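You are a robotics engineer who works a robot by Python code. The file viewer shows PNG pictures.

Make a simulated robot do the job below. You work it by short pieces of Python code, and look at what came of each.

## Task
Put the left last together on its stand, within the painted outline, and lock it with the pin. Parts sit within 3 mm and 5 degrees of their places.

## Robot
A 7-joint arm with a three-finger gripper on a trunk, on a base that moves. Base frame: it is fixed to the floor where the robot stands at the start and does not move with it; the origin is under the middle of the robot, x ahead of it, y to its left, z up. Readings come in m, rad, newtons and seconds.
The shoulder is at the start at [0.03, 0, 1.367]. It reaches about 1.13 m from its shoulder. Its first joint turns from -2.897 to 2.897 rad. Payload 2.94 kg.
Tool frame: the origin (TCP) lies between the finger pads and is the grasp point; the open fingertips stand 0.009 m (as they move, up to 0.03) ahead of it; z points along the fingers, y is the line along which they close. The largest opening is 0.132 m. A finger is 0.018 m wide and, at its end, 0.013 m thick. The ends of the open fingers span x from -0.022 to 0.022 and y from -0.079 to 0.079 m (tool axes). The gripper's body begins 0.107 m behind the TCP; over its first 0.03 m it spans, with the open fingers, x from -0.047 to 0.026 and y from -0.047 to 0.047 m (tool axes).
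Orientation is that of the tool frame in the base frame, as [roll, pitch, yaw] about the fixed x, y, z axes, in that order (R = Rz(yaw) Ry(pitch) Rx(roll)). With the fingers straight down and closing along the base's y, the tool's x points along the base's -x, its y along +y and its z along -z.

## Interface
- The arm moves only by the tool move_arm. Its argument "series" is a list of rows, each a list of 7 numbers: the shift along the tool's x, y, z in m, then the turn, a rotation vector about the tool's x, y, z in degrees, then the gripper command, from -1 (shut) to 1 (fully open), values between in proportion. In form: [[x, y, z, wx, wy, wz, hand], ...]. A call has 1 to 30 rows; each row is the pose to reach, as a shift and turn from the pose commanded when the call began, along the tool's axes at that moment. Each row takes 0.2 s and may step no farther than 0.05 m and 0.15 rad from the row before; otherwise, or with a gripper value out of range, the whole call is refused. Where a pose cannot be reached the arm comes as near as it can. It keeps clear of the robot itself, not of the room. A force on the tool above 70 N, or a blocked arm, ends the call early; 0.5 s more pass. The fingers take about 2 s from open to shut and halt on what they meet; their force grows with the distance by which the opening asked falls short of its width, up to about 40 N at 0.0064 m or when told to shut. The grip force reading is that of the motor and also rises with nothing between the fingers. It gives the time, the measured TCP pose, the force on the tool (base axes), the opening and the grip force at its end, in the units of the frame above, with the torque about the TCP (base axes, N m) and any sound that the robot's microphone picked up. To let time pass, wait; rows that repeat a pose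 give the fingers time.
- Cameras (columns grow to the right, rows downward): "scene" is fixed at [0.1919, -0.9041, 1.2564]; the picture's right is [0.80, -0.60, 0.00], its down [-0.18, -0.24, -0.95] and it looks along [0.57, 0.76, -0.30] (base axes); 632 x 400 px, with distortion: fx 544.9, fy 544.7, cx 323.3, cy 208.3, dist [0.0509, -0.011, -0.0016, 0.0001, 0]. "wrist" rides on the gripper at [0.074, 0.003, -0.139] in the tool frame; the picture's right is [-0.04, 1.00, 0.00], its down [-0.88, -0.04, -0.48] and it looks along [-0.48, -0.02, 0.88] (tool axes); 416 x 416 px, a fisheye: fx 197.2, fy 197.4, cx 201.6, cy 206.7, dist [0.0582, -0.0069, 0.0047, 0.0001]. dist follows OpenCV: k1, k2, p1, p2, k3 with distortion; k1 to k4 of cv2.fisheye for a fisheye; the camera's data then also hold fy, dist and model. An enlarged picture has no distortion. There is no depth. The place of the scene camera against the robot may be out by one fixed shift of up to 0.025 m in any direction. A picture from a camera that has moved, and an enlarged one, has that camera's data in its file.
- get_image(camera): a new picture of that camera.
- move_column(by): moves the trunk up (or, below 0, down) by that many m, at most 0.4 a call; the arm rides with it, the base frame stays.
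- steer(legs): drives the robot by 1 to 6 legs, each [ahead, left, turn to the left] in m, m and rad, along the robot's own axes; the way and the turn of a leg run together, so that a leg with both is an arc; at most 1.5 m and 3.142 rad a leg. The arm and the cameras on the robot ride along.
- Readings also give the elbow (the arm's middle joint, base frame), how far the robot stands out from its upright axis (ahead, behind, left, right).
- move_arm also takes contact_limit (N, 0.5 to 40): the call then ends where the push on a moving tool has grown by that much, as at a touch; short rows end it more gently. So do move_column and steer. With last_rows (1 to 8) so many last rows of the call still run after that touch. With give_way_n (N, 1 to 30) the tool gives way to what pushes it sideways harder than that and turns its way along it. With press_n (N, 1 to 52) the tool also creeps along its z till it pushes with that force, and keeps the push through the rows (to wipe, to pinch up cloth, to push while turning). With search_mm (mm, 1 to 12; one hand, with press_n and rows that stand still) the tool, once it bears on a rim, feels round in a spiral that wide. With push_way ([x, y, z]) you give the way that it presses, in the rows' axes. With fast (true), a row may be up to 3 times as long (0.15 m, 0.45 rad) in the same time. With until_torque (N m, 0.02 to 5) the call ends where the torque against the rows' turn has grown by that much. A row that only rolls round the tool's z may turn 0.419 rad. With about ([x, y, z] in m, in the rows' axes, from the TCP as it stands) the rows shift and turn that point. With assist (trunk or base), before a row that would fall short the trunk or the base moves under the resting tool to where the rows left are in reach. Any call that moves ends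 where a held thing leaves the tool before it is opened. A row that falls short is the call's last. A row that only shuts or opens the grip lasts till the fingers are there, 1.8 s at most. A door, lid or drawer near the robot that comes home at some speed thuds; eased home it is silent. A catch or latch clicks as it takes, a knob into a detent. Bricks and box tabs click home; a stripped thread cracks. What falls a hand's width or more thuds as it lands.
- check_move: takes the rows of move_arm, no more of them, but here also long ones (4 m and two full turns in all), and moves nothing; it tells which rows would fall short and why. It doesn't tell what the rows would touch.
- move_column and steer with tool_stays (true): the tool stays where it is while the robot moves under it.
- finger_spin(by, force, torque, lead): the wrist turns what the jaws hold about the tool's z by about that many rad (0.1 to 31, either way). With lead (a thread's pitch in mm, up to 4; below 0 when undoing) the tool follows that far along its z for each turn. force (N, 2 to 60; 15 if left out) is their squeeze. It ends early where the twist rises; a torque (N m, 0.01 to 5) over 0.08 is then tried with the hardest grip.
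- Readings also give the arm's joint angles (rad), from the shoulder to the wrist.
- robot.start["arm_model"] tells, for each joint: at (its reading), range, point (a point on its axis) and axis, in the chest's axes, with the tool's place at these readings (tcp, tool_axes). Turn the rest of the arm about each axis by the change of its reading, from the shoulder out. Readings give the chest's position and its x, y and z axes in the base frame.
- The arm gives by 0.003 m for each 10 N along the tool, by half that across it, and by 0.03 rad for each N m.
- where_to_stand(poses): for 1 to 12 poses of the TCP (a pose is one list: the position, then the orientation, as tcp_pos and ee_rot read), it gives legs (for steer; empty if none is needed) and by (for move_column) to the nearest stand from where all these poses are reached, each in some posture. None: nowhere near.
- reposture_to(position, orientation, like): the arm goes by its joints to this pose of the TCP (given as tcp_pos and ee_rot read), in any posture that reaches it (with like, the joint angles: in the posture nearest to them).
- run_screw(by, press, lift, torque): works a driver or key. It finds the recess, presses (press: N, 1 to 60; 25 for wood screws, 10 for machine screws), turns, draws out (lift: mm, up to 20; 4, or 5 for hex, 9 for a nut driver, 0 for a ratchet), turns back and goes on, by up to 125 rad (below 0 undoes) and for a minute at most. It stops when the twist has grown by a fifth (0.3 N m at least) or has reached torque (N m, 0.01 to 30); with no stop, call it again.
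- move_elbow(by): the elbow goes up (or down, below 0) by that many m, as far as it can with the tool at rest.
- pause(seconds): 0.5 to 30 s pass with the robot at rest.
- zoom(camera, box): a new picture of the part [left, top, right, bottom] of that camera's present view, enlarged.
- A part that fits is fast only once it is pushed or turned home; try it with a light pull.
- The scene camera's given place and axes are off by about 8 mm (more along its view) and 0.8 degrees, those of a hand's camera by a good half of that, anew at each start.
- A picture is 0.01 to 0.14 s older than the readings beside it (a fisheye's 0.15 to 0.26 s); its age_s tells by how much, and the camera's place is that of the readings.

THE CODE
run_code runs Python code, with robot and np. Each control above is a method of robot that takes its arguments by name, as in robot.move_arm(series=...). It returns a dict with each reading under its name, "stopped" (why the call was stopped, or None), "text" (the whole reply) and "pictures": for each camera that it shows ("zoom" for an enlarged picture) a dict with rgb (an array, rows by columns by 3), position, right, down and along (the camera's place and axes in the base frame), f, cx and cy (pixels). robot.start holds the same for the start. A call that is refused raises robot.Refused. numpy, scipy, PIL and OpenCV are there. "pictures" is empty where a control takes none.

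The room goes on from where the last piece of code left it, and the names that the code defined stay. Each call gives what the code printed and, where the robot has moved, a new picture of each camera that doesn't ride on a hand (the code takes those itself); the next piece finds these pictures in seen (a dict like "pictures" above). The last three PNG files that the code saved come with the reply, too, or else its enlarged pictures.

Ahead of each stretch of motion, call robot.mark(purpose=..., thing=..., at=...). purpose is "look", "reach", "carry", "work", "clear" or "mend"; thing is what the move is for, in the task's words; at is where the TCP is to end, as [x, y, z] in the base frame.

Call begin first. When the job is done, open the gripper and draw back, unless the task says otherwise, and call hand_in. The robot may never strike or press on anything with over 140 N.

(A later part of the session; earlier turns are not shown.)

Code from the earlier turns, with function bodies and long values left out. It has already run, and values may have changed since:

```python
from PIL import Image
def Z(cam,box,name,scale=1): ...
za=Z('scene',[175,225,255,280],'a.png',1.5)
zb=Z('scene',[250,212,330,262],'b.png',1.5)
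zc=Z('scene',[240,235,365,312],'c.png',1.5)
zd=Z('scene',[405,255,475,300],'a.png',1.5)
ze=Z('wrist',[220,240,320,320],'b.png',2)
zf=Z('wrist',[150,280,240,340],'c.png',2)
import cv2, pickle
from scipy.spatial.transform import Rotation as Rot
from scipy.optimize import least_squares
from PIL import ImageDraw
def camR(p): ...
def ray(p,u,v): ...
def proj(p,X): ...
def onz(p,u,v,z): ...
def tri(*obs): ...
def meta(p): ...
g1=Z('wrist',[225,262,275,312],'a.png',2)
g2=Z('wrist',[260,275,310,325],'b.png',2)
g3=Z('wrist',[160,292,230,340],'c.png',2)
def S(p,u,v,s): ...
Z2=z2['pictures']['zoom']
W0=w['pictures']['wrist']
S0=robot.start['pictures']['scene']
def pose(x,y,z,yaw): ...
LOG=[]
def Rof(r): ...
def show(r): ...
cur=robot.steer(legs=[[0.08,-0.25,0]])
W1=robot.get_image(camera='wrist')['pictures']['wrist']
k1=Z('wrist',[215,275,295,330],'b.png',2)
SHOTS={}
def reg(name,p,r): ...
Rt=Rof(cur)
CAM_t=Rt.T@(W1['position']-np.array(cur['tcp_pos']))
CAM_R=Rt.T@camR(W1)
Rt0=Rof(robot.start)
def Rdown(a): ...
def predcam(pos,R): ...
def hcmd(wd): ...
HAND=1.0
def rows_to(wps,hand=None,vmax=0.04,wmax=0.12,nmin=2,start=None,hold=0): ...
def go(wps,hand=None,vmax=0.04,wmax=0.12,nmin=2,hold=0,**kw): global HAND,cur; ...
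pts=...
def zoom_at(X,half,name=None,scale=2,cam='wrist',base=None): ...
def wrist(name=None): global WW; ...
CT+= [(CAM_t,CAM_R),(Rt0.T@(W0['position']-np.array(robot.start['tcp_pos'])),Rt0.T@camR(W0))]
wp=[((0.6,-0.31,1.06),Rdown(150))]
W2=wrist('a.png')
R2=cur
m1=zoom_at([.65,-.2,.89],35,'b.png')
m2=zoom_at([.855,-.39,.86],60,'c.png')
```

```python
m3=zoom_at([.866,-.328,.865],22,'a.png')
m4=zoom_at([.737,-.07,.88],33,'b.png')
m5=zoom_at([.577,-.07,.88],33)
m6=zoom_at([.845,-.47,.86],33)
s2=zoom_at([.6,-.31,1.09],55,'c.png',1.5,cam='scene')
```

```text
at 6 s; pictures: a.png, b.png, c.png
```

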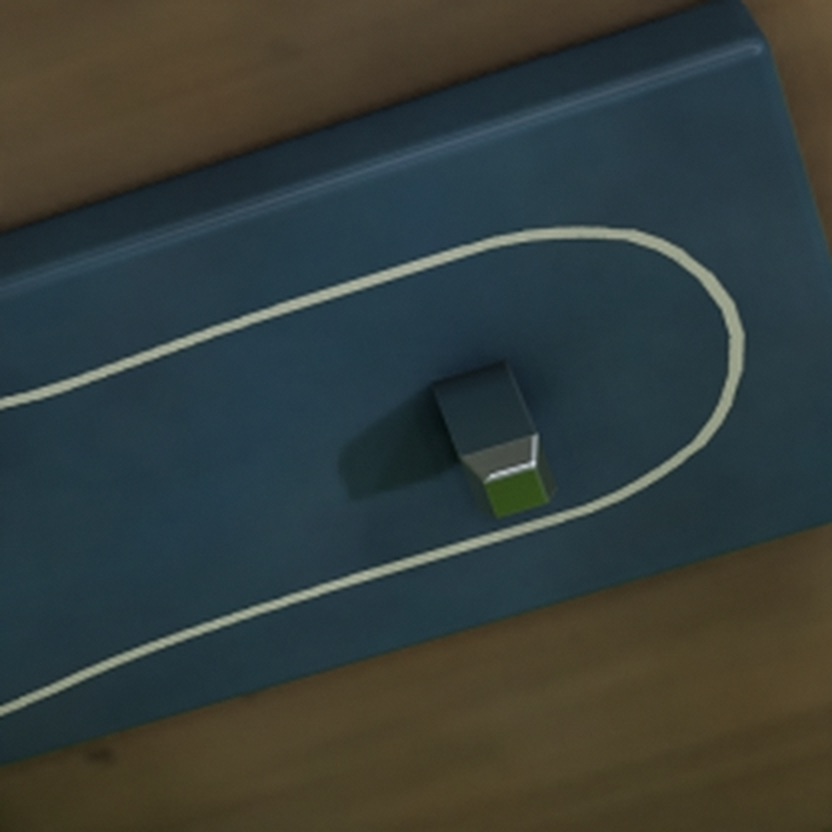

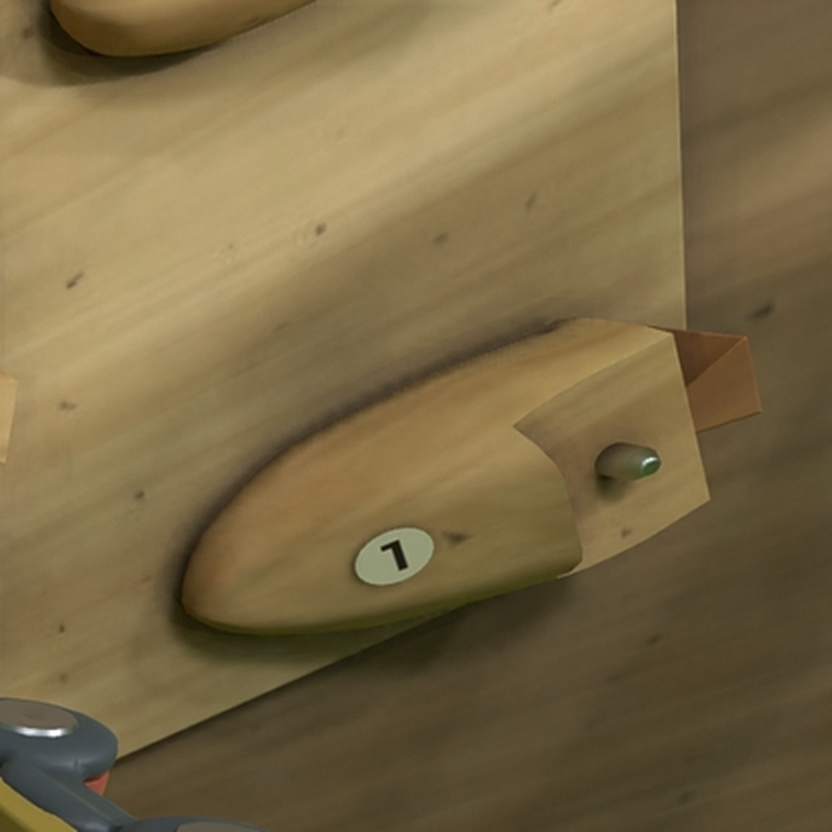

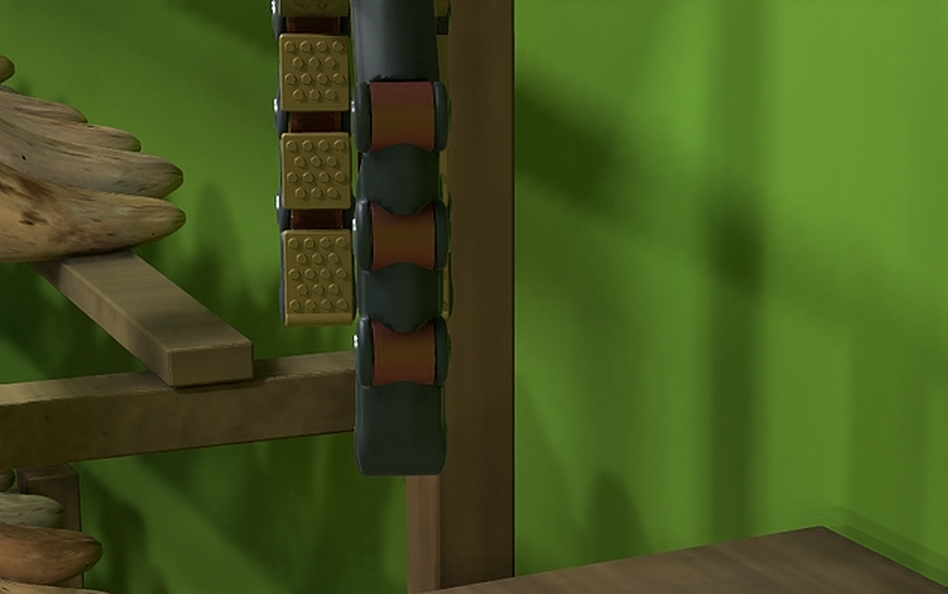

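```python
F={
'hc1':[S(m1,813,349,2),S(g1,638,438,2)],
'hA':[S(m1,797,461,2),S(g1,597,489,2)],
'hA2':[S(m1,716,449,2),S(g1,552,467,2)],
'hB':[S(m1,782,543,2),S(g1,563,525,2)],
'hc2':[S(m1,770,629,2),S(g1,530,565,2)],
'hstep':[S(m1,592,388,2),S(g1,498,406,2)],
'heel label':[S(m1,553,595,2),S(g1,412,584,2)],
'pin top':[S(m1,277,283,2),S(g1,344,380,2)],
'cube bottom near':[S(m1,26,204,2),S(g1,209,88,2)],
'cube top near':[S(m1,71,222,2),S(g1,240,223,2)],
'cube top left':[S(m1,300,87,2),S(g1,418,222,2)],
'cube top right':[S(m1,162,438,2),S(g1,225,346,2)],
'cube top far':[S(m1,384,317,2),S(g1,401,344,2)],
'L label':[S(m4,394,556,2),S(g2,304,396,2)],
'post bot near':[S(m3,432,383,2),S(g3,570,417,2),S(k1,519,398,2)],
'post bot left':[S(m3,507,360,2),S(g3,600,417,2),S(k1,546,397,2)],
}
for k,o in F.items():
    X,r=tri(*o);print(k,X,r)
```

```text
hc1 [ 0.6821 -0.1276  0.867 ] [0.0024 0.0024]
hA [ 0.6987 -0.1356  0.868 ] [0.0024 0.0024]
hA2 [ 0.6888 -0.1474  0.869 ] [0.0026 0.0026]
hB [ 0.7114 -0.1421  0.8683] [0.0025 0.0025]
hc2 [ 0.7255 -0.1486  0.8687] [0.0026 0.0026]
hstep [ 0.6682 -0.1618  0.8677] [0.0026 0.0026]
heel label [ 0.6825 -0.1888  0.9018] [0.0025 0.0025]
pin top [ 0.6155 -0.2081  0.9002] [0.0031 0.0031]
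cube bottom near [ 0.5964 -0.2269  0.835 ] [0.0029 0.0029]
cube top near [ 0.5962 -0.2268  0.8743] [0.0029 0.0029]
cube top left [ 0.5974 -0.1881  0.8748] [0.0028 0.0028]
cube top right [ 0.6347 -0.2285  0.8751] [0.0027 0.0027]
cube top far [ 0.6363 -0.1891  0.8749] [0.0023 0.0023]
L label [ 0.7759 -0.0572  0.8661] [0.0022 0.0022]
post bot near [ 0.9001 -0.3307  0.8353] [0.0036 0.0028 0.001 ]
post bot left [ 0.9017 -0.3191  0.8347] [0.0034 0.0031 0.0007]
at 6 s; pictures: none, as the robot has not moved
```

```python
for n,p in dict(m1=m1,m2=m2,m3=m3,m4=m4,m5=m5,m6=m6,W2=W2).items(): reg(n,p,R2)
go([((0.675,-0.2,1.0),Rdown(64))],hand=hcmd(0.085))
W3=wrist('a.png');R3=cur
n1=zoom_at([.685,-.18,.875],38,'b.png')
n2=zoom_at([.765,-.2,.86],33,'c.png')
n3=zoom_at([.615,-.208,.88],30)
n4=zoom_at([.776,-.05,.865],33)
n5=zoom_at([.905,-.325,.84],25)
n6=zoom_at([.615,-.06,.865],33)
s3=zoom_at([.675,-.2,1.0],45,None,1.5,cam='scene')
for n,p in dict(n1=n1,n2=n2,n3=n3,n4=n4,n5=n5,n6=n6,W3=W3).items(): reg(n,p,R3)
```

```text
t 9.8 stop None 
 pos [0.674, -0.1996, 0.9988] rot [3.139, 0.002, 1.115] F [-0.4, 0.6, -0.8] T [0.0, 0.0, 0.0] w 0.0845 g 0.0 
 q [-0.084, 0.527, 0.595, 1.543, -0.005, 0.469, 2.117]
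at 10 s; pictures: scene, a.png, b.png, c.png
```

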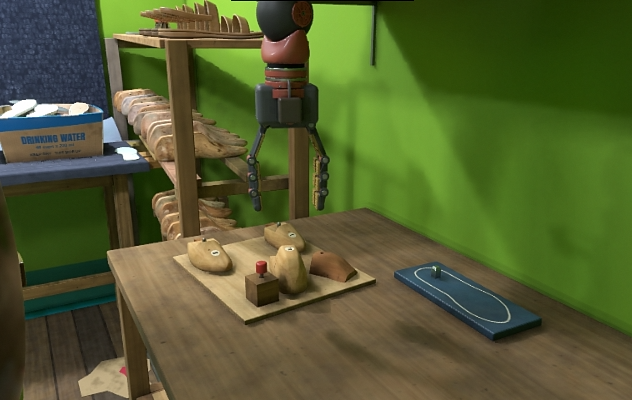

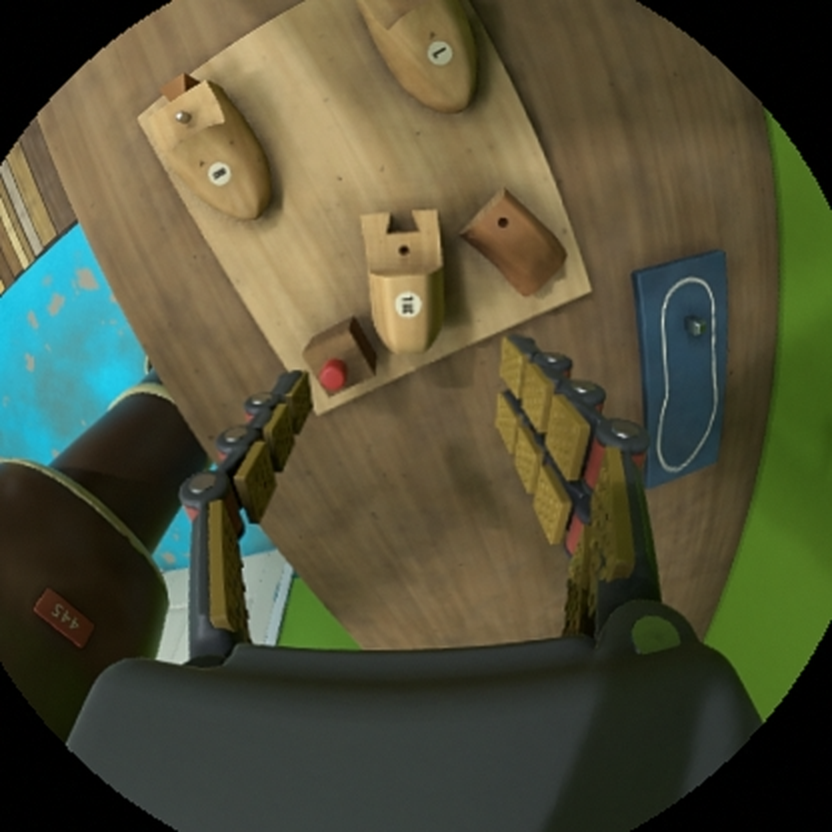

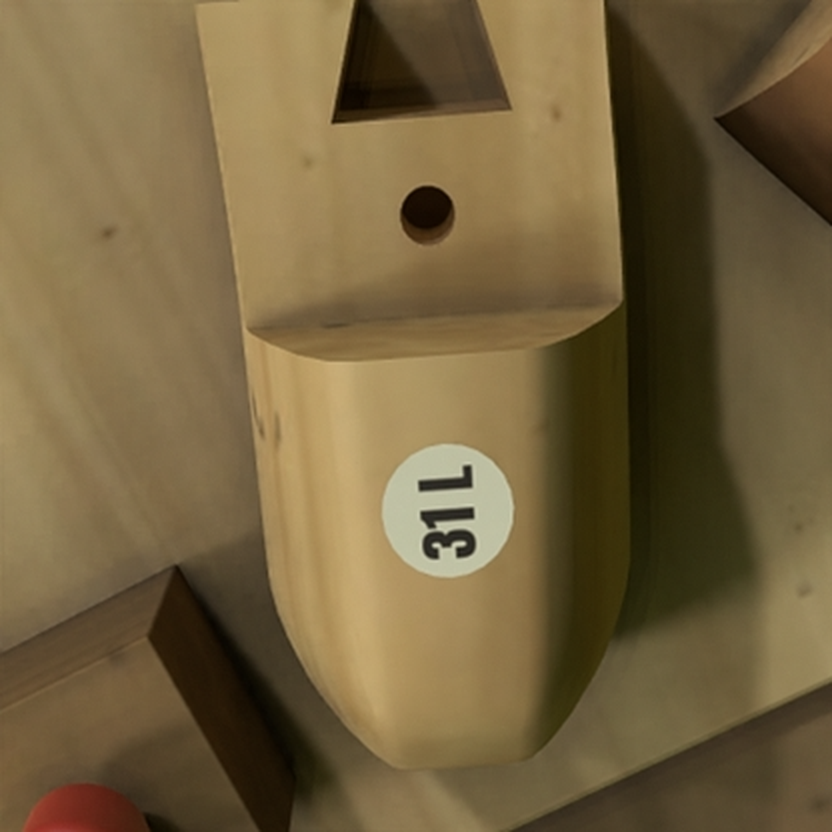

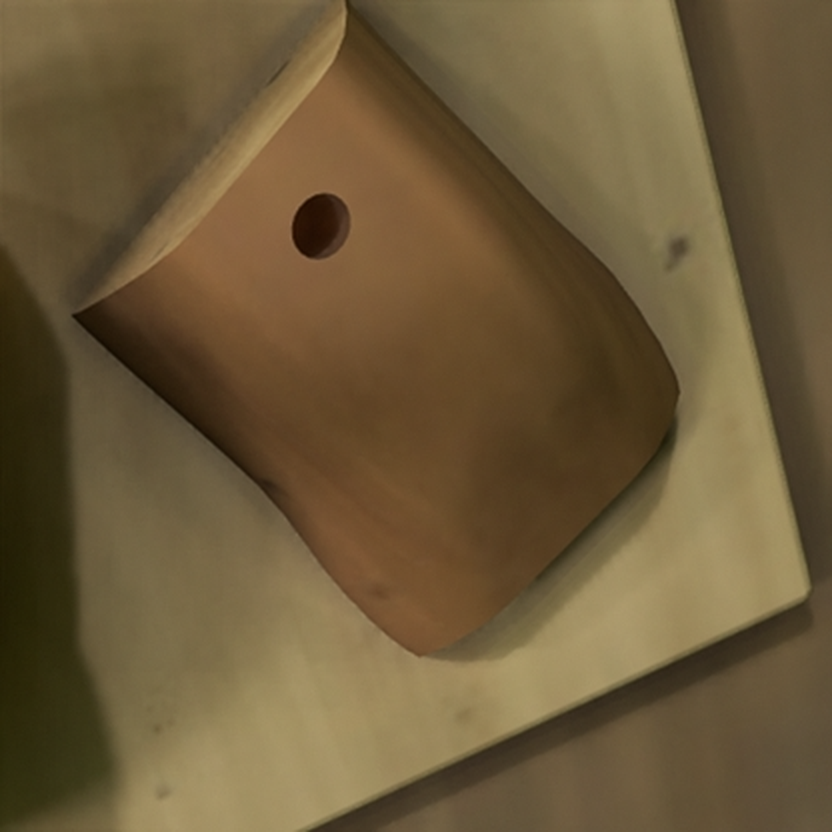

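```python
def sv(z,name,s=2):
    im=Image.fromarray(z['rgb']);im.resize((int(im.width*s),int(im.height*s)),Image.LANCZOS).save(name)
n7=zoom_at([.697,-.152,.868],30,'a.png');reg('n7',n7,R3)
sv(n3,'b.png');sv(n5,'c.png')
```

```text
at 10 s; pictures: a.png, b.png, c.png
```

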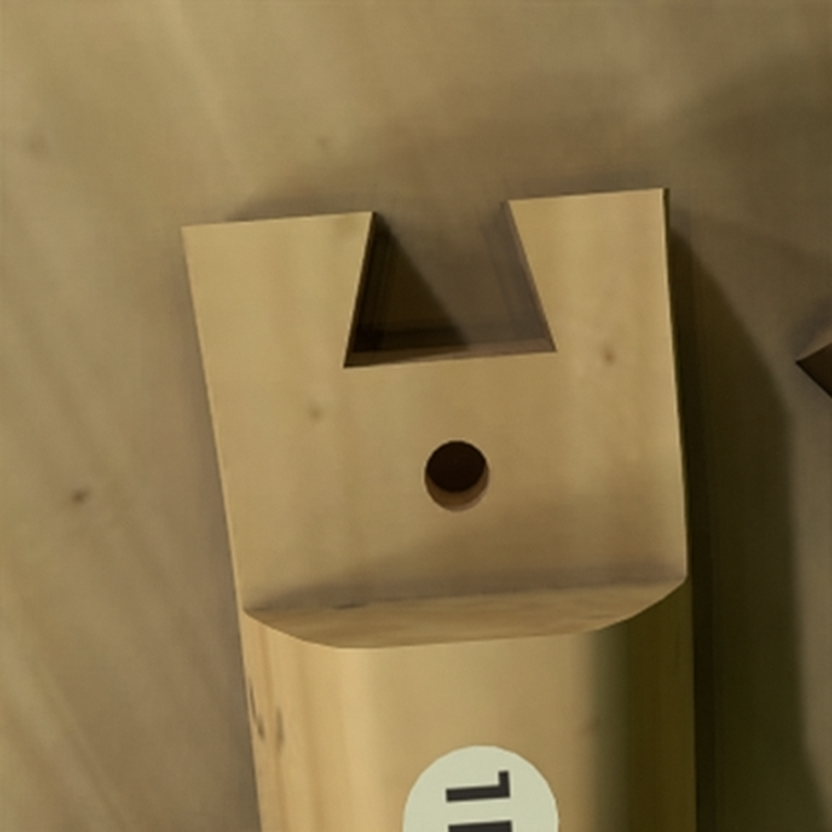

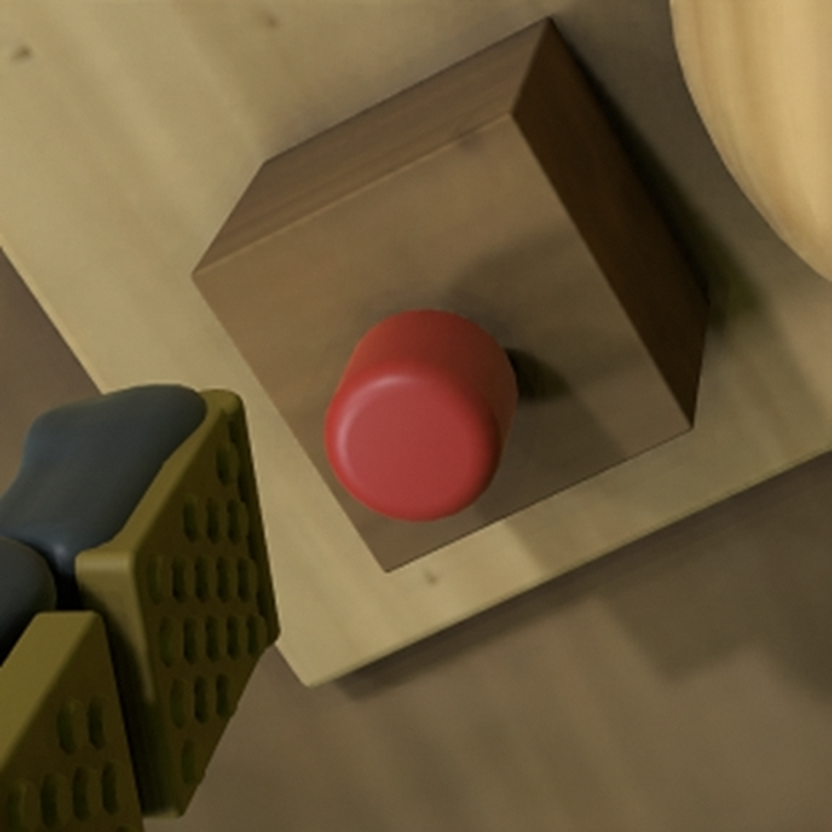

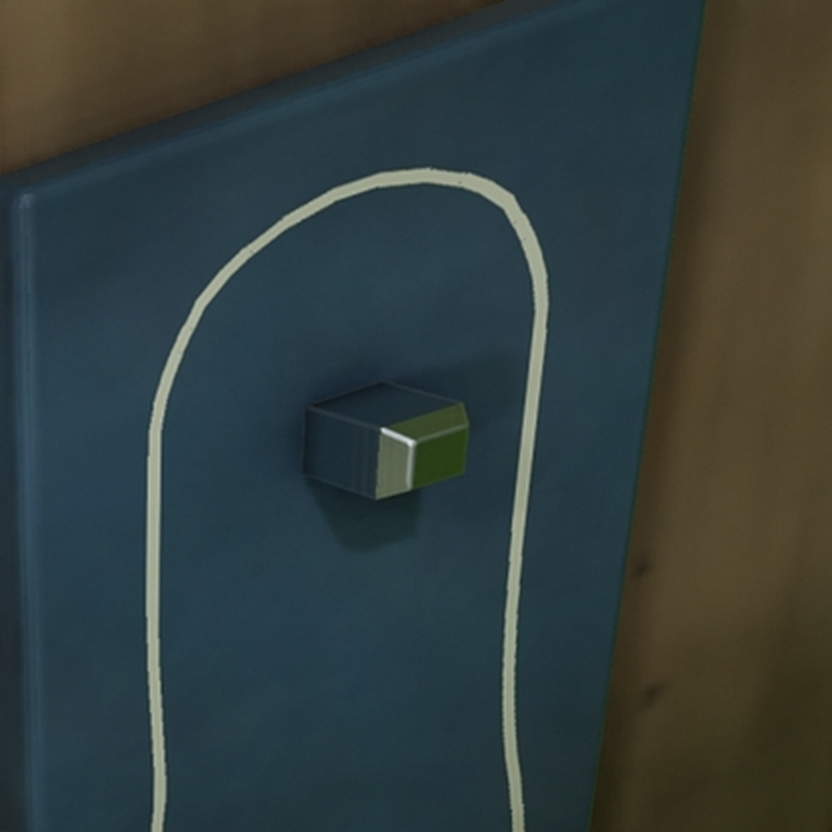

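```python
sv(n4,'a.png');sv(n6,'b.png');sv(s3,'c.png',1.5)
```

```text
at 10 s; pictures: a.png, b.png, c.png
```

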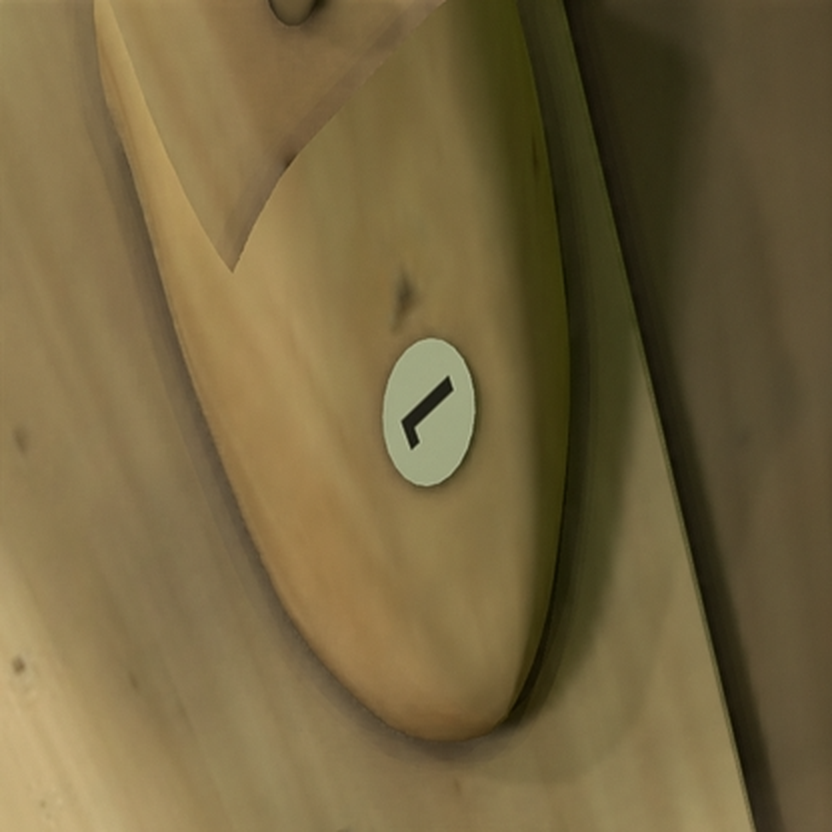

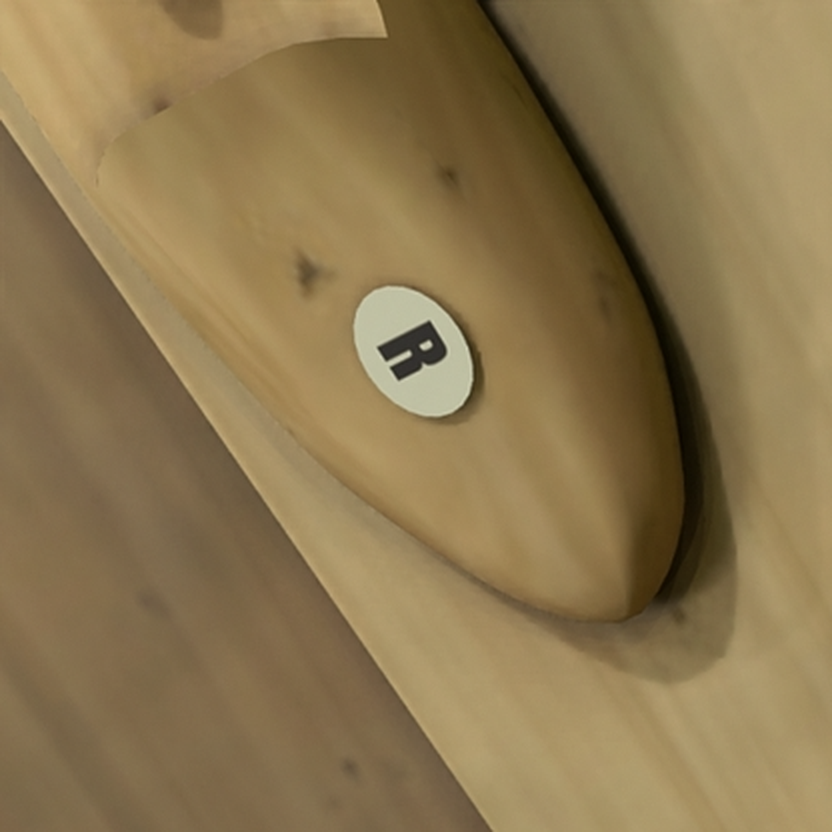

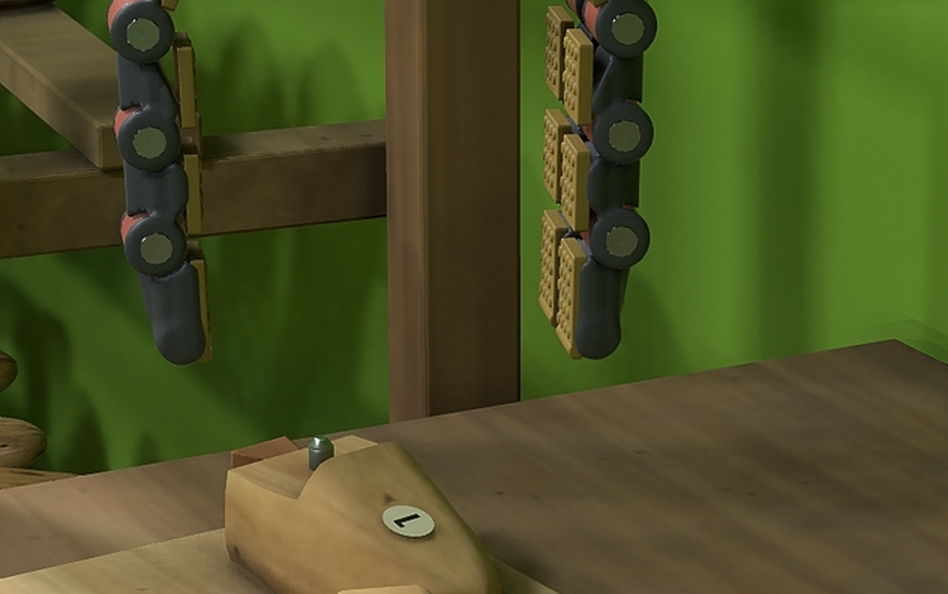

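```python
OBS={}
def add(name,*os): OBS.setdefault(name,[]).extend(os)
for k,o in F.items(): add(k,*o)
add('hc1',S(n7,181,227,2));add('hA',S(n7,374,211,2));add('hA2',S(n7,344,367,2));add('hB',S(n7,508,201,2));add('hc2',S(n7,667,188,2))
add('hB2',S(n7,556,350,2),S(m1,699,576,2));add('hstep',S(n7,244,609,2))
add('heel label',S(n1,448,510,2),S(zc,375,110,1.5))
add('cube bottom near',S(zc,133,553,1.5))
add('cube top near',S(n3,388,572,2),S(zc,128,381,1.5))
add('cube top left',S(n3,192,273,2),S(zc,38,316,1.5))
add('cube top right',S(n3,692,428,2),S(zc,293,337,1.5))
add('cube top far',S(n3,512,114,2))
add('cube bottom left',S(n3,265,161,2),S(m1,229,80,2),S(g1,378,87,2),S(zc,44,484,1.5))
add('L label',S(n4,429,412,2),S(zb,499,273,1.5))
add('R label',S(n6,414,351,2),S(za,476,301,1.5),S(ze,522,323,2))
add('post bot near',S(n5,303,473,2),S(zd,411,313,1.5))
add('post bot left',S(n5,306,407,2),S(zd,354,283,1.5))
add('post sh near',S(n5,376,499,2),S(m3,461,457,2),S(zd,416,204,1.5))
add('post sh left',S(n5,379,427,2),S(m3,537,433,2),S(zd,360,175,1.5))
add('block hole',S(n2,321,226,2),S(zc,621,142,1.5),S(g1,410,666,2))
add('block bl',S(n2,73,315,2),S(zc,526,296,1.5))
add('block fl',S(n2,420,657,2),S(zc,795,366,1.5),S(g1,129,553,2))
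add('L step',S(n4,233,272,2),S(m4,514,426,2),S(zb,299,235,1.5),S(g2,418,357,2))
add('L c1',S(m4,673,335,2),S(zb,175,182,1.5),S(g2,541,349,2))
add('L c2',S(m4,710,499,2),S(zb,398,119,1.5),S(g2,523,451,2))
add('L t1',S(m4,747,337,2),S(zb,181,148,1.5),S(g2,584,364,2))
add('L t2',S(m4,762,411,2),S(zb,278,121,1.5),S(g2,577,410,2))
add('L dowel',S(m4,651,465,2),S(zb,342,122,1.5),S(g2,486,432,2))
del OBS['pin top']
def isscene(p): return abs(p['position'][1]+0.9041)<1e-3
def skey(p): return tuple(np.round(p['position'],4))+tuple(np.round(p['right'],3))
CAL=dict(w=np.zeros(7),s=np.zeros(7),st={})
def corr(p,cal=None,st=True):
    cal=cal or CAL
    c=cal['s'] if isscene(p) else cal['w']
    R=camR(p);pos=np.array(p['position'])+R@c[:3];R=R@Rot.from_rotvec(c[3:6]).as_matrix()
    if st and skey(p) in cal['st']:
        e=cal['st'][skey(p)];pos=pos+e[:3];R=Rot.from_rotvec(e[3:]).as_matrix()@R
    q=dict(p);q.update(position=pos,right=R[:,0],down=R[:,1],along=R[:,2],f=p['f']*(1+c[6]))
    if 'fy' in p:q['fy']=p['fy']*(1+c[6])
    return q
EXTRA=[]
def BA(verbose=True,st_t=0.0004,st_r=0.0008):
    global CAL,PT
    names=[k for k,o in OBS.items() if len({skey(a[0]) for a in o})>1]
    sts=sorted({skey(a[0]) for k in names for a in OBS[k] if not isscene(a[0])})
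    X0=np.array([tri(*[(corr(p),u,v) for p,u,v in OBS[k]])[0] for k in names])
    def unpack(x):
        return dict(w=x[:7],s=x[7:14],st={s:x[14+6*i:20+6*i] for i,s in enumerate(sts)}),x[14+6*len(sts):].reshape(-1,3)
    def res(x,rep=False):
        cal,X=unpack(x);r=[];cache={}
        for k,Xi in zip(names,X):
            for p,u,v in OBS[k]:
                if id(p) not in cache: cache[id(p)]=corr(p,cal)
                q=cache[id(p)];c=(Xi-q['position'])@camR(q)
                e=np.array([q['f']*c[0]/c[2]+q['cx']-u,q['f']*c[1]/c[2]+q['cy']-v]);r+=list(e/0.7)
                if rep and np.linalg.norm(e)>1.5: print('  res',k,skey(p)[:3],e.round(1))
        r+=list(cal['w']/np.array([.003]*3+[.006]*3+[.003]))+list(cal['s']/np.array([.02]*3+[.012]*3+[.003]))
        for s in sts:
            far=s[0]<0.15
            r+=list(cal['st'][s]/np.array([st_t*(5 if far else 1)]*3+[st_r*(3 if far else 1)]*3))
        for f in EXTRA: r+=list(f(cal,dict(zip(names,X))))
        return np.array(r)
    x0=np.r_[CAL['w'],CAL['s'],np.zeros(6*len(sts)),X0.ravel()]
    sol=least_squares(res,x0,x_scale=0.001,loss='soft_l1',f_scale=2.0,max_nfev=30)
    CAL,X=unpack(sol.x);PT=dict(zip(names,X))
    if verbose:
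        r=res(sol.x,True);print('rms',np.sqrt(np.mean(r**2)))
        cov=np.linalg.inv(sol.jac.T@sol.jac);sd=np.sqrt(np.diag(cov))
        print('w',CAL['w'],'\n sd',sd[:7]);print('s',CAL['s'],'\n sd',sd[7:14])
        for s in sts: print(s[:3],CAL['st'][s])
        for k in names: print(k,PT[k])
BA()
```

```text
res hc1 (np.float64(0.5358), np.float64(-0.2691), np.float64(1.2009)) [ 0.5 -2.4]
  res cube top far (np.float64(0.1313), np.float64(-0.3274), np.float64(1.2768)) [-1.5  0.3]
rms 0.6762341471266865
w [-0.0036  0.006  -0.0008 -0.0007  0.0129 -0.01   -0.0007] 
 sd [0.0008 0.0019 0.0029 0.0016 0.0018 0.0026 0.0025]
s [ 0.0224 -0.0002  0.0202 -0.0038 -0.002  -0.008   0.0015] 
 sd [0.0023 0.0037 0.0046 0.0021 0.0029 0.0018 0.0031]
(np.float64(0.1313), np.float64(-0.3274), np.float64(1.2768)) [ 0.0017 -0.0028 -0.0018  0.0017  0.0008 -0.0005]
(np.float64(0.2126), np.float64(-0.5761), np.float64(1.2765)) [ 0.0001  0.0001  0.0001  0.0003 -0.0005  0.0001]
(np.float64(0.5358), np.float64(-0.2691), np.float64(1.2009)) [-0.0003  0.0004 -0.0001 -0.0001  0.0008  0.0009]
(np.float64(0.7092), np.float64(-0.1343), np.float64(1.1387)) [ 0.0007 -0.0003  0.0001 -0.0002  0.0001 -0.0008]
hc1 [ 0.6819 -0.1264  0.8729]
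hA [ 0.7    -0.1341  0.873 ]
hA2 [ 0.6903 -0.1455  0.8735]
hB [ 0.7127 -0.1399  0.8729]
hc2 [ 0.7276 -0.1463  0.873 ]
hstep [ 0.6688 -0.1613  0.8739]
heel label [ 0.684  -0.1876  0.9067]
cube bottom near [ 0.598  -0.2267  0.8415]
cube top near [ 0.5978 -0.227   0.8806]
cube top left [ 0.5987 -0.188   0.8803]
cube top right [ 0.6365 -0.228   0.8804]
cube top far [ 0.6375 -0.189   0.8807]
L label [ 0.7778 -0.053   0.8699]
post bot near [ 0.8947 -0.3244  0.8465]
post bot left [ 0.8964 -0.3129  0.8462]
hB2 [ 0.7109 -0.1545  0.8731]
cube bottom left [ 0.5986 -0.1879  0.8413]
R label [ 0.6139 -0.0492  0.8698]
post sh near [ 0.8944 -0.3242  0.8622]
post sh left [ 0.8962 -0.3127  0.8617]
block hole [ 0.7631 -0.1722  0.8749]
block bl [ 0.7363 -0.1708  0.8418]
block fl [ 0.7639 -0.2374  0.8417]
L step [ 0.7556 -0.0258  0.8733]
L c1 [0.7523 0.0089 0.8734]
L c2 [0.8013 0.0148 0.8732]
L t1 [0.7624 0.0243 0.8729]
L t2 [0.784  0.0272 0.8727]
L dowel [ 0.7766 -0.006   0.8834]
at 10 s; pictures: none, as the robot has not moved
```

```python
f1=Z('wrist',[115,175,175,235],'a.png',2);f2=Z('wrist',[228,160,300,232],'b.png',2)
CAM_t=np.mean([c[0] for c in CT],0);CAM_R=Rot.from_matrix([c[1] for c in CT]).mean().as_matrix()
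print(np.array([c[0] for c in CT]),CAM_t)
def toolpose(p):
    """tool pose from the given (uncorrected) camera pose"""
    R=camR(p)@CAM_R.T; R=Rot.from_matrix(R).as_matrix(); return np.array(p['position'])-R@CAM_t,R
def draw(z,name,pts=(),lines=(),s=2,col=(255,0,0),cor=True):
    im=Image.fromarray(z['rgb']);im=im.resize((int(im.width*s),int(im.height*s)),Image.LANCZOS);d=ImageDraw.Draw(im)
    q=corr(z) if cor else z
    for X in pts:
        u,v=(proj(q,np.array(X,float))[0]+.5)*s-.5;d.line([u-5,v,u+5,v],fill=col);d.line([u,v-5,u,v+5],fill=col)
    for L in lines:
        uv=(proj(q,np.array(L,float))+.5)*s-.5;d.line([tuple(a) for a in uv],fill=(0,255,255))
    im.save(name)
tp,tR=toolpose(f1);print(tp,cur['tcp_pos'])
def T(pts): return tp+np.array(pts)@tR.T
hw=0.0845/2
Ls=[T([[x0,y,0.0],[x0,y,0.025],[x1,y,0.025],[x1,y,0.0],[x0,y,0.0]]) for x0,x1,y in [(-.009,.009,-hw),(.004,.022,hw),(-.022,-.004,hw)]]
draw(f1,'a.png',lines=Ls);draw(f2,'b.png',lines=Ls)
draw(s3,'c.png',lines=Ls,s=1.5)
```

```text
[[ 0.075   0.0038 -0.1386]
 [ 0.0738  0.0042 -0.1404]
 [ 0.0753  0.0029 -0.1399]
 [ 0.0738  0.0032 -0.14  ]] [ 0.0745  0.0035 -0.1398]
[ 0.6735 -0.2002  0.9992] [0.674, -0.1996, 0.9988]
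at 10 s; pictures: a.png, b.png, c.png
```

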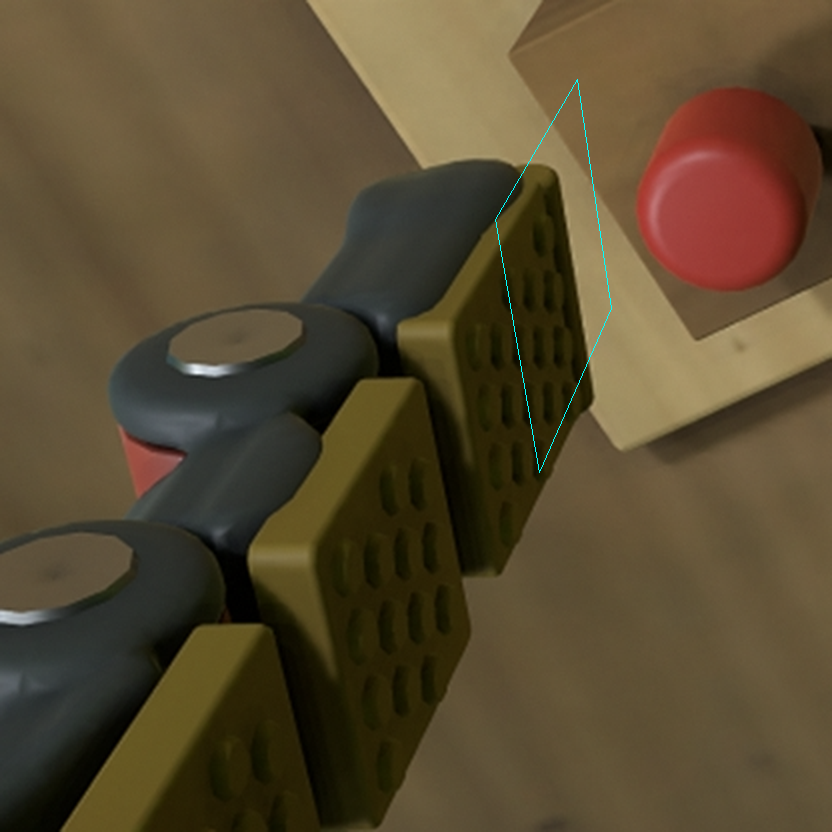

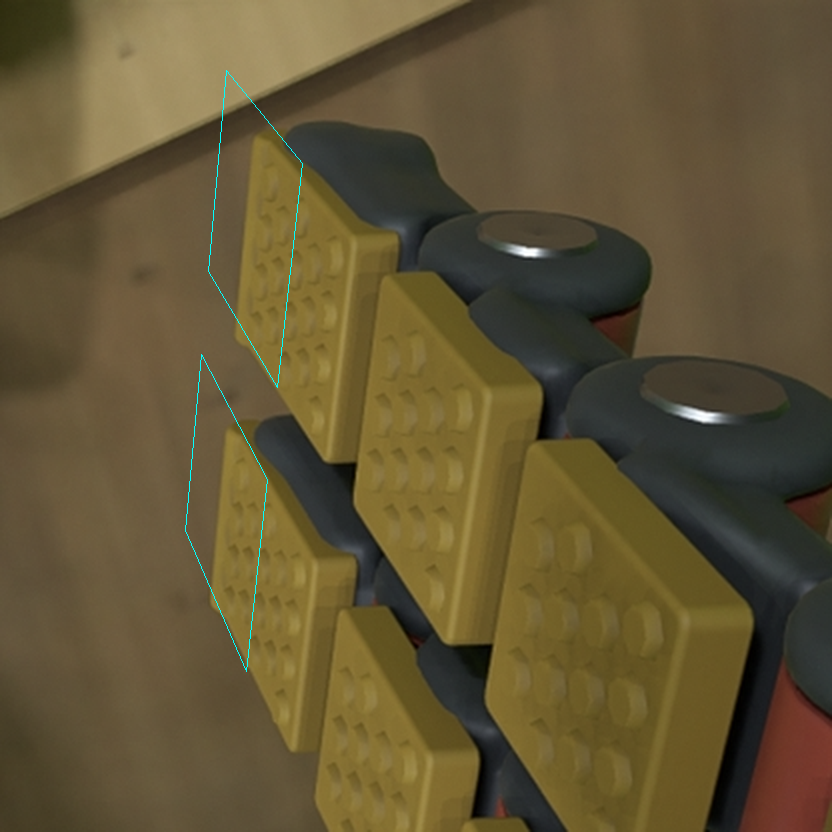

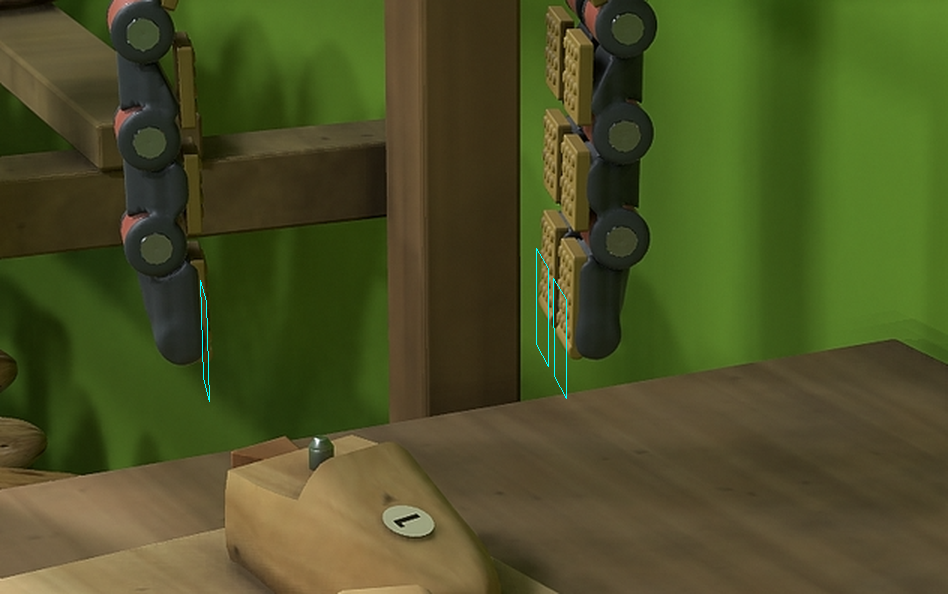

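```python
# extra params: ytip,ztip,ybase,zbase,halfw,cx(off of twin fingers),cap x, yk1,zk1,yk2,zk2
EX=np.array([.042,.015,.044,-.01,.0085,.013,.01,.053,-.013,.054,-.038])
EX0=EX.copy();EXS=np.array([.002,.005,.005,.005,.0005,.0003,.003,.005,.005,.005,.005])
def fingerobs(e):
    yt,zt,yb,zb_,h,c,k,y1,z1_,y2,z2_=e
    return [(S(f1,557,172,2),[h,-yt,zt],3),(S(f1,594,404,2),[-h,-yt,zt],3),(S(f1,455,325,2),[h,-yb,zb_],3),(S(f1,500,574,2),[-h,-yb,zb_],3),
    (S(f2,255,135,2),[c+h,yt,zt],3),(S(f2,235,338,2),[c-h,yt,zt],3),(S(f2,354,237,2),[c+h,yb,zb_],3),(S(f2,326,461,2),[c-h,yb,zb_],3),
    (S(f2,227,430,2),[-c+h,yt,zt],3),(S(f2,210,602,2),[-c-h,yt,zt],3),(S(f2,318,560,2),[-c+h,yb,zb_],3),(S(f2,290,750,2),[-c-h,yb,zb_],3),
    (S(f1,236,340,2),[k,-y1,z1_],1.5),(S(f2,537,232,2),[c+k,y1,z1_],1.5),(S(f1,53,572,2),[k,-y2,z2_],1.5),(S(f2,715,390,2),[c+k,y2,z2_],1.5),
    (S(s3,156,249,1.5),[-k,-y1,z1_],1),(S(s3,621,242,1.5),[-c-k,y1,z1_],1),(S(s3,149,143,1.5),[-k,-y2,z2_],1),(S(s3,624,136,1.5),[-c-k,y2,z2_],1)]
def pe(q,X,u,v):
    c=(X-q['position'])@camR(q);return np.array([q['f']*c[0]/c[2]+q['cx']-u,q['f']*c[1]/c[2]+q['cy']-v])
def BA(verbose=True,st_t=0.0004,st_r=0.0008,only=None):
    global CAL,PT,EX
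    names=[k for k,o in OBS.items() if len({skey(a[0]) for a in o})>1]
    sts=sorted({skey(a[0]) for k in names for a in OBS[k] if not isscene(a[0])})
    X0=np.array([tri(*[(corr(p),u,v) for p,u,v in OBS[k]])[0] for k in names]);ne=len(EX);o=14+ne
    tp,tR=toolpose(f1)
    def unpack(x):
        return dict(w=x[:7],s=x[7:14],st={s:x[o+6*i:o+6+6*i] for i,s in enumerate(sts)}),x[14:o],x[o+6*len(sts):].reshape(-1,3)
    def res(x,rep=False):
        cal,ex,X=unpack(x);r=[];cache={}
        for k,Xi in zip(names,X):
            for p,u,v in OBS[k]:
                if id(p) not in cache: cache[id(p)]=corr(p,cal)
                e=pe(cache[id(p)],Xi,u,v);r+=list(e/0.7)
                if rep and np.linalg.norm(e)>1.7: print('  res',k,np.array(skey(p)[:3]),e.round(1))
        c2={id(p):corr(p,cal,st=False) for p in (f1,f2,s3)}
        for (p,u,v),Xt,sg in fingerobs(ex):
            e=pe(c2[id(p)],tp+tR@np.array(Xt),u,v);r+=list(e/sg)
            if rep and np.linalg.norm(e)>2*sg: print('  fres',np.array(Xt),e.round(1))
        r+=list((ex-EX0)/EXS)
        r+=list(cal['w']/np.array([.003]*3+[.006]*3+[.003]))+list(cal['s']/np.array([.02]*3+[.012]*3+[.003]))
        for s in sts:
            far=s[0]<0.15
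            r+=list(cal['st'][s]/np.array([st_t*(5 if far else 1)]*3+[st_r*(3 if far else 1)]*3))
        for f in EXTRA: r+=list(f(cal,dict(zip(names,X))))
        return np.array(r)
    x0=np.r_[CAL['w'],CAL['s'],EX,np.zeros(6*len(sts)),X0.ravel()]
    sol=least_squares(res,x0,x_scale=0.001,loss='soft_l1',f_scale=2.0,max_nfev=20)
    CAL,EX,X=unpack(sol.x);PT=dict(zip(names,X))
    if verbose:
        r=res(sol.x,True);print('rms',np.sqrt(np.mean(r**2)))
        cov=np.linalg.inv(sol.jac.T@sol.jac);sd=np.sqrt(np.diag(cov))
        print('w',CAL['w'],'\n sd',sd[:7]);print('s',CAL['s'],'\n sd',sd[7:14]);print('ex',EX)
        for s in sts: print(np.array(s[:3]),CAL['st'][s])
        for k in names:
            if only is None or any(a in k for a in only): print(k,PT[k])
OBS['hc1']=[o for o in OBS['hc1'] if o[0] is not m1]
BA()
```

```text
rms 0.5158739696710795
w [-0.003   0.0032 -0.001  -0.0004  0.0107 -0.0058 -0.0008] 
 sd [0.0002 0.001  0.0019 0.0014 0.0013 0.0012 0.0021]
s [ 0.0177  0.0014  0.0143 -0.0049  0.0032 -0.0068 -0.0002] 
 sd [0.0014 0.0025 0.0038 0.0019 0.0017 0.0013 0.0029]
ex [ 0.0423  0.0162  0.0436 -0.0073  0.0088  0.013   0.0102  0.0549 -0.0115  0.0555 -0.0374]
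[ 0.1313 -0.3274  1.2768] [-0.0014 -0.0009 -0.0004  0.0014  0.001   0.0001]
[ 0.2126 -0.5761  1.2765] [-0.      0.0001  0.      0.0002  0.      0.0003]
[ 0.5358 -0.2691  1.2009] [-0.      0.0001  0.0001 -0.0002 -0.      0.0007]
[ 0.7092 -0.1343  1.1387] [-0.     -0.0001 -0.0001  0.0001 -0.     -0.0008]
hc1 [ 0.6826 -0.1236  0.8684]
hA [ 0.7011 -0.1317  0.8684]
hA2 [ 0.6912 -0.1432  0.8689]
hB [ 0.7139 -0.1376  0.8683]
hc2 [ 0.7289 -0.1442  0.8684]
hstep [ 0.6694 -0.159   0.8693]
heel label [ 0.6847 -0.1857  0.9026]
cube bottom near [ 0.5975 -0.2249  0.8367]
cube top near [ 0.5973 -0.2252  0.8763]
cube top left [ 0.5983 -0.1857  0.8759]
cube top right [ 0.6364 -0.2263  0.8761]
cube top far [ 0.6376 -0.1869  0.8763]
L label [ 0.7803 -0.0499  0.865 ]
post bot near [ 0.8971 -0.325   0.8417]
post bot left [ 0.8989 -0.3135  0.8413]
hB2 [ 0.712  -0.1523  0.8685]
cube bottom left [ 0.5983 -0.1857  0.8364]
R label [ 0.6144 -0.0453  0.8651]
post sh near [ 0.8968 -0.3248  0.8576]
post sh left [ 0.8987 -0.3132  0.8571]
block hole [ 0.7648 -0.1705  0.8704]
block bl [ 0.7377 -0.169   0.8368]
block fl [ 0.7652 -0.2365  0.8368]
L step [ 0.758  -0.0223  0.8685]
L c1 [0.7549 0.013  0.8685]
L c2 [0.8046 0.0188 0.8682]
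L t1 [0.7653 0.0286 0.8679]
L t2 [0.7872 0.0314 0.8677]
L dowel [ 0.7795 -0.0022  0.8786]
at 10 s; pictures: none, as the robot has not moved
```

```python
def frame(o,deg):
    a=np.radians(deg);M=np.eye(4);M[:3,:3]=Rot.from_euler('z',a).as_matrix();M[:3,3]=o;return M
def tf(M,X): X=np.array(X,float);return X@M[:3,:3].T+M[:3,3]
def inv(M): return np.linalg.inv(M)
def ortho(p,M,z,xr,yr,res=0.0002,name=None,grid=0.01,cor=True):
    xs=np.arange(xr[0],xr[1],res);ys=np.arange(yr[1],yr[0],-res)
    G=np.stack(list(np.meshgrid(xs,ys))+[np.full((len(ys),len(xs)),z)],-1).reshape(-1,3)
    uv=proj(corr(p) if cor else p,tf(M,G)).reshape(len(ys),len(xs),2).astype(np.float32)
    im=cv2.remap(p['rgb'],uv[...,0],uv[...,1],cv2.INTER_CUBIC)
    out=im.copy()
    if grid:
        ov=out.copy()
        for g in np.arange(np.ceil(xr[0]/grid)*grid,xr[1],grid):
            u=int(round((g-xr[0])/res));cv2.line(ov,(u,0),(u,len(ys)),(255,0,0) if abs(g)<1e-6 else (255,255,255),1);cv2.putText(out,'%d'%round(g*1000),(u+2,12),0,0.4,(255,255,0));cv2.putText(ov,'%d'%round(g*1000),(u+2,12),0,0.4,(255,255,0))
        for g in np.arange(np.ceil(yr[0]/grid)*grid,yr[1],grid):
            v=int(round((yr[1]-g)/res));cv2.line(ov,(0,v),(len(xs),v),(255,0,0) if abs(g)<1e-6 else (255,255,255),1);cv2.putText(out,'%d'%round(g*1000),(2,v-2),0,0.4,(255,255,0));cv2.putText(ov,'%d'%round(g*1000),(2,v-2),0,0.4,(255,255,0))
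        out=cv2.addWeighted(ov,0.35,out,0.65,0)
    if name: Image.fromarray(out).save(name)
    return out
def C(p,u,v,s): 
    a=S(p,u,v,s);return (corr(a[0]),a[1],a[2])
zs=0.8415
for u,v in [(118,381),(680,198),(731,370),(209,522)]: print(onz(*C(m2,u,v,2),zs))
pb=[onz(*C(n5,u,v,2),zs) for u,v in [(303,473),(306,407),(382,383)]];print(pb, onz(*C(zd,482,296,1.5),zs))
a=onz(*C(m2,731,370,2),zs)-onz(*C(m2,209,522,2),zs);print(np.degrees(np.arctan2(-a[1],-a[0])))
post=(pb[0]+pb[2])/2;print(post)
MS=frame([post[0],post[1],zs],-98.5)
o1=ortho(m2,MS,0,(-.06,.2),(-.055,.055),0.00025);o2=ortho(Z2,MS,0,(-.06,.2),(-.055,.055),0.00025)
Image.fromarray(np.r_[o1,o2]).save('a.png')
o1=ortho(n5,MS,0,(-.05,.05),(-.04,.04),0.0002);o2=ortho(m3,MS,0,(-.05,.05),(-.04,.04),0.0002);o3=ortho(zd,MS,0,(-.05,.05),(-.04,.04),0.0002)
Image.fromarray(np.r_[np.c_[o1.transpose(2,0,1),o2.transpose(2,0,1)].transpose(1,2,0),np.c_[o3.transpose(2,0,1),o3.transpose(2,0,1)*0].transpose(1,2,0)]).save('b.png')
zt=0.8367
MH=frame([*((PT['hA']+PT['hB'])/2)[:2],zt],66.0)
for k in PT:
    if k[0]=='h': print(k,tf(inv(MH),PT[k]))
print('hole',tf(inv(MH),onz(*C(n7,457,476,2),0.8686)))
print('step2',tf(inv(MH),onz(*C(n7,687,577,2),0.8686)))
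```

```text
[ 0.8268 -0.4961  0.8415]
[ 0.8614 -0.259   0.8415]
[ 0.958  -0.273   0.8415]
[ 0.9218 -0.5095  0.8415]
[array([ 0.8973, -0.325 ,  0.8415]), array([ 0.8989, -0.3136,  0.8415]), array([ 0.9104, -0.3153,  0.8415])] [ 0.9094 -0.3267  0.8415]
-98.68717679414225
[ 0.9039 -0.3202  0.8415]
hc1 [-0.      0.0272  0.0317]
hA [0.0001 0.0071 0.0317]
hA2 [-0.0144  0.0114  0.0322]
hB [-0.0001 -0.0071  0.0316]
hc2 [ 0.     -0.0234  0.0317]
hstep [-0.0378  0.0249  0.0326]
heel label [-0.0559  0.0001  0.0659]
hB2 [-0.0143 -0.0113  0.0318]
hole [-0.0259  0.0001  0.0319]
step2 [-0.0382 -0.0248  0.0319]
at 10 s; pictures: a.png, b.png
```

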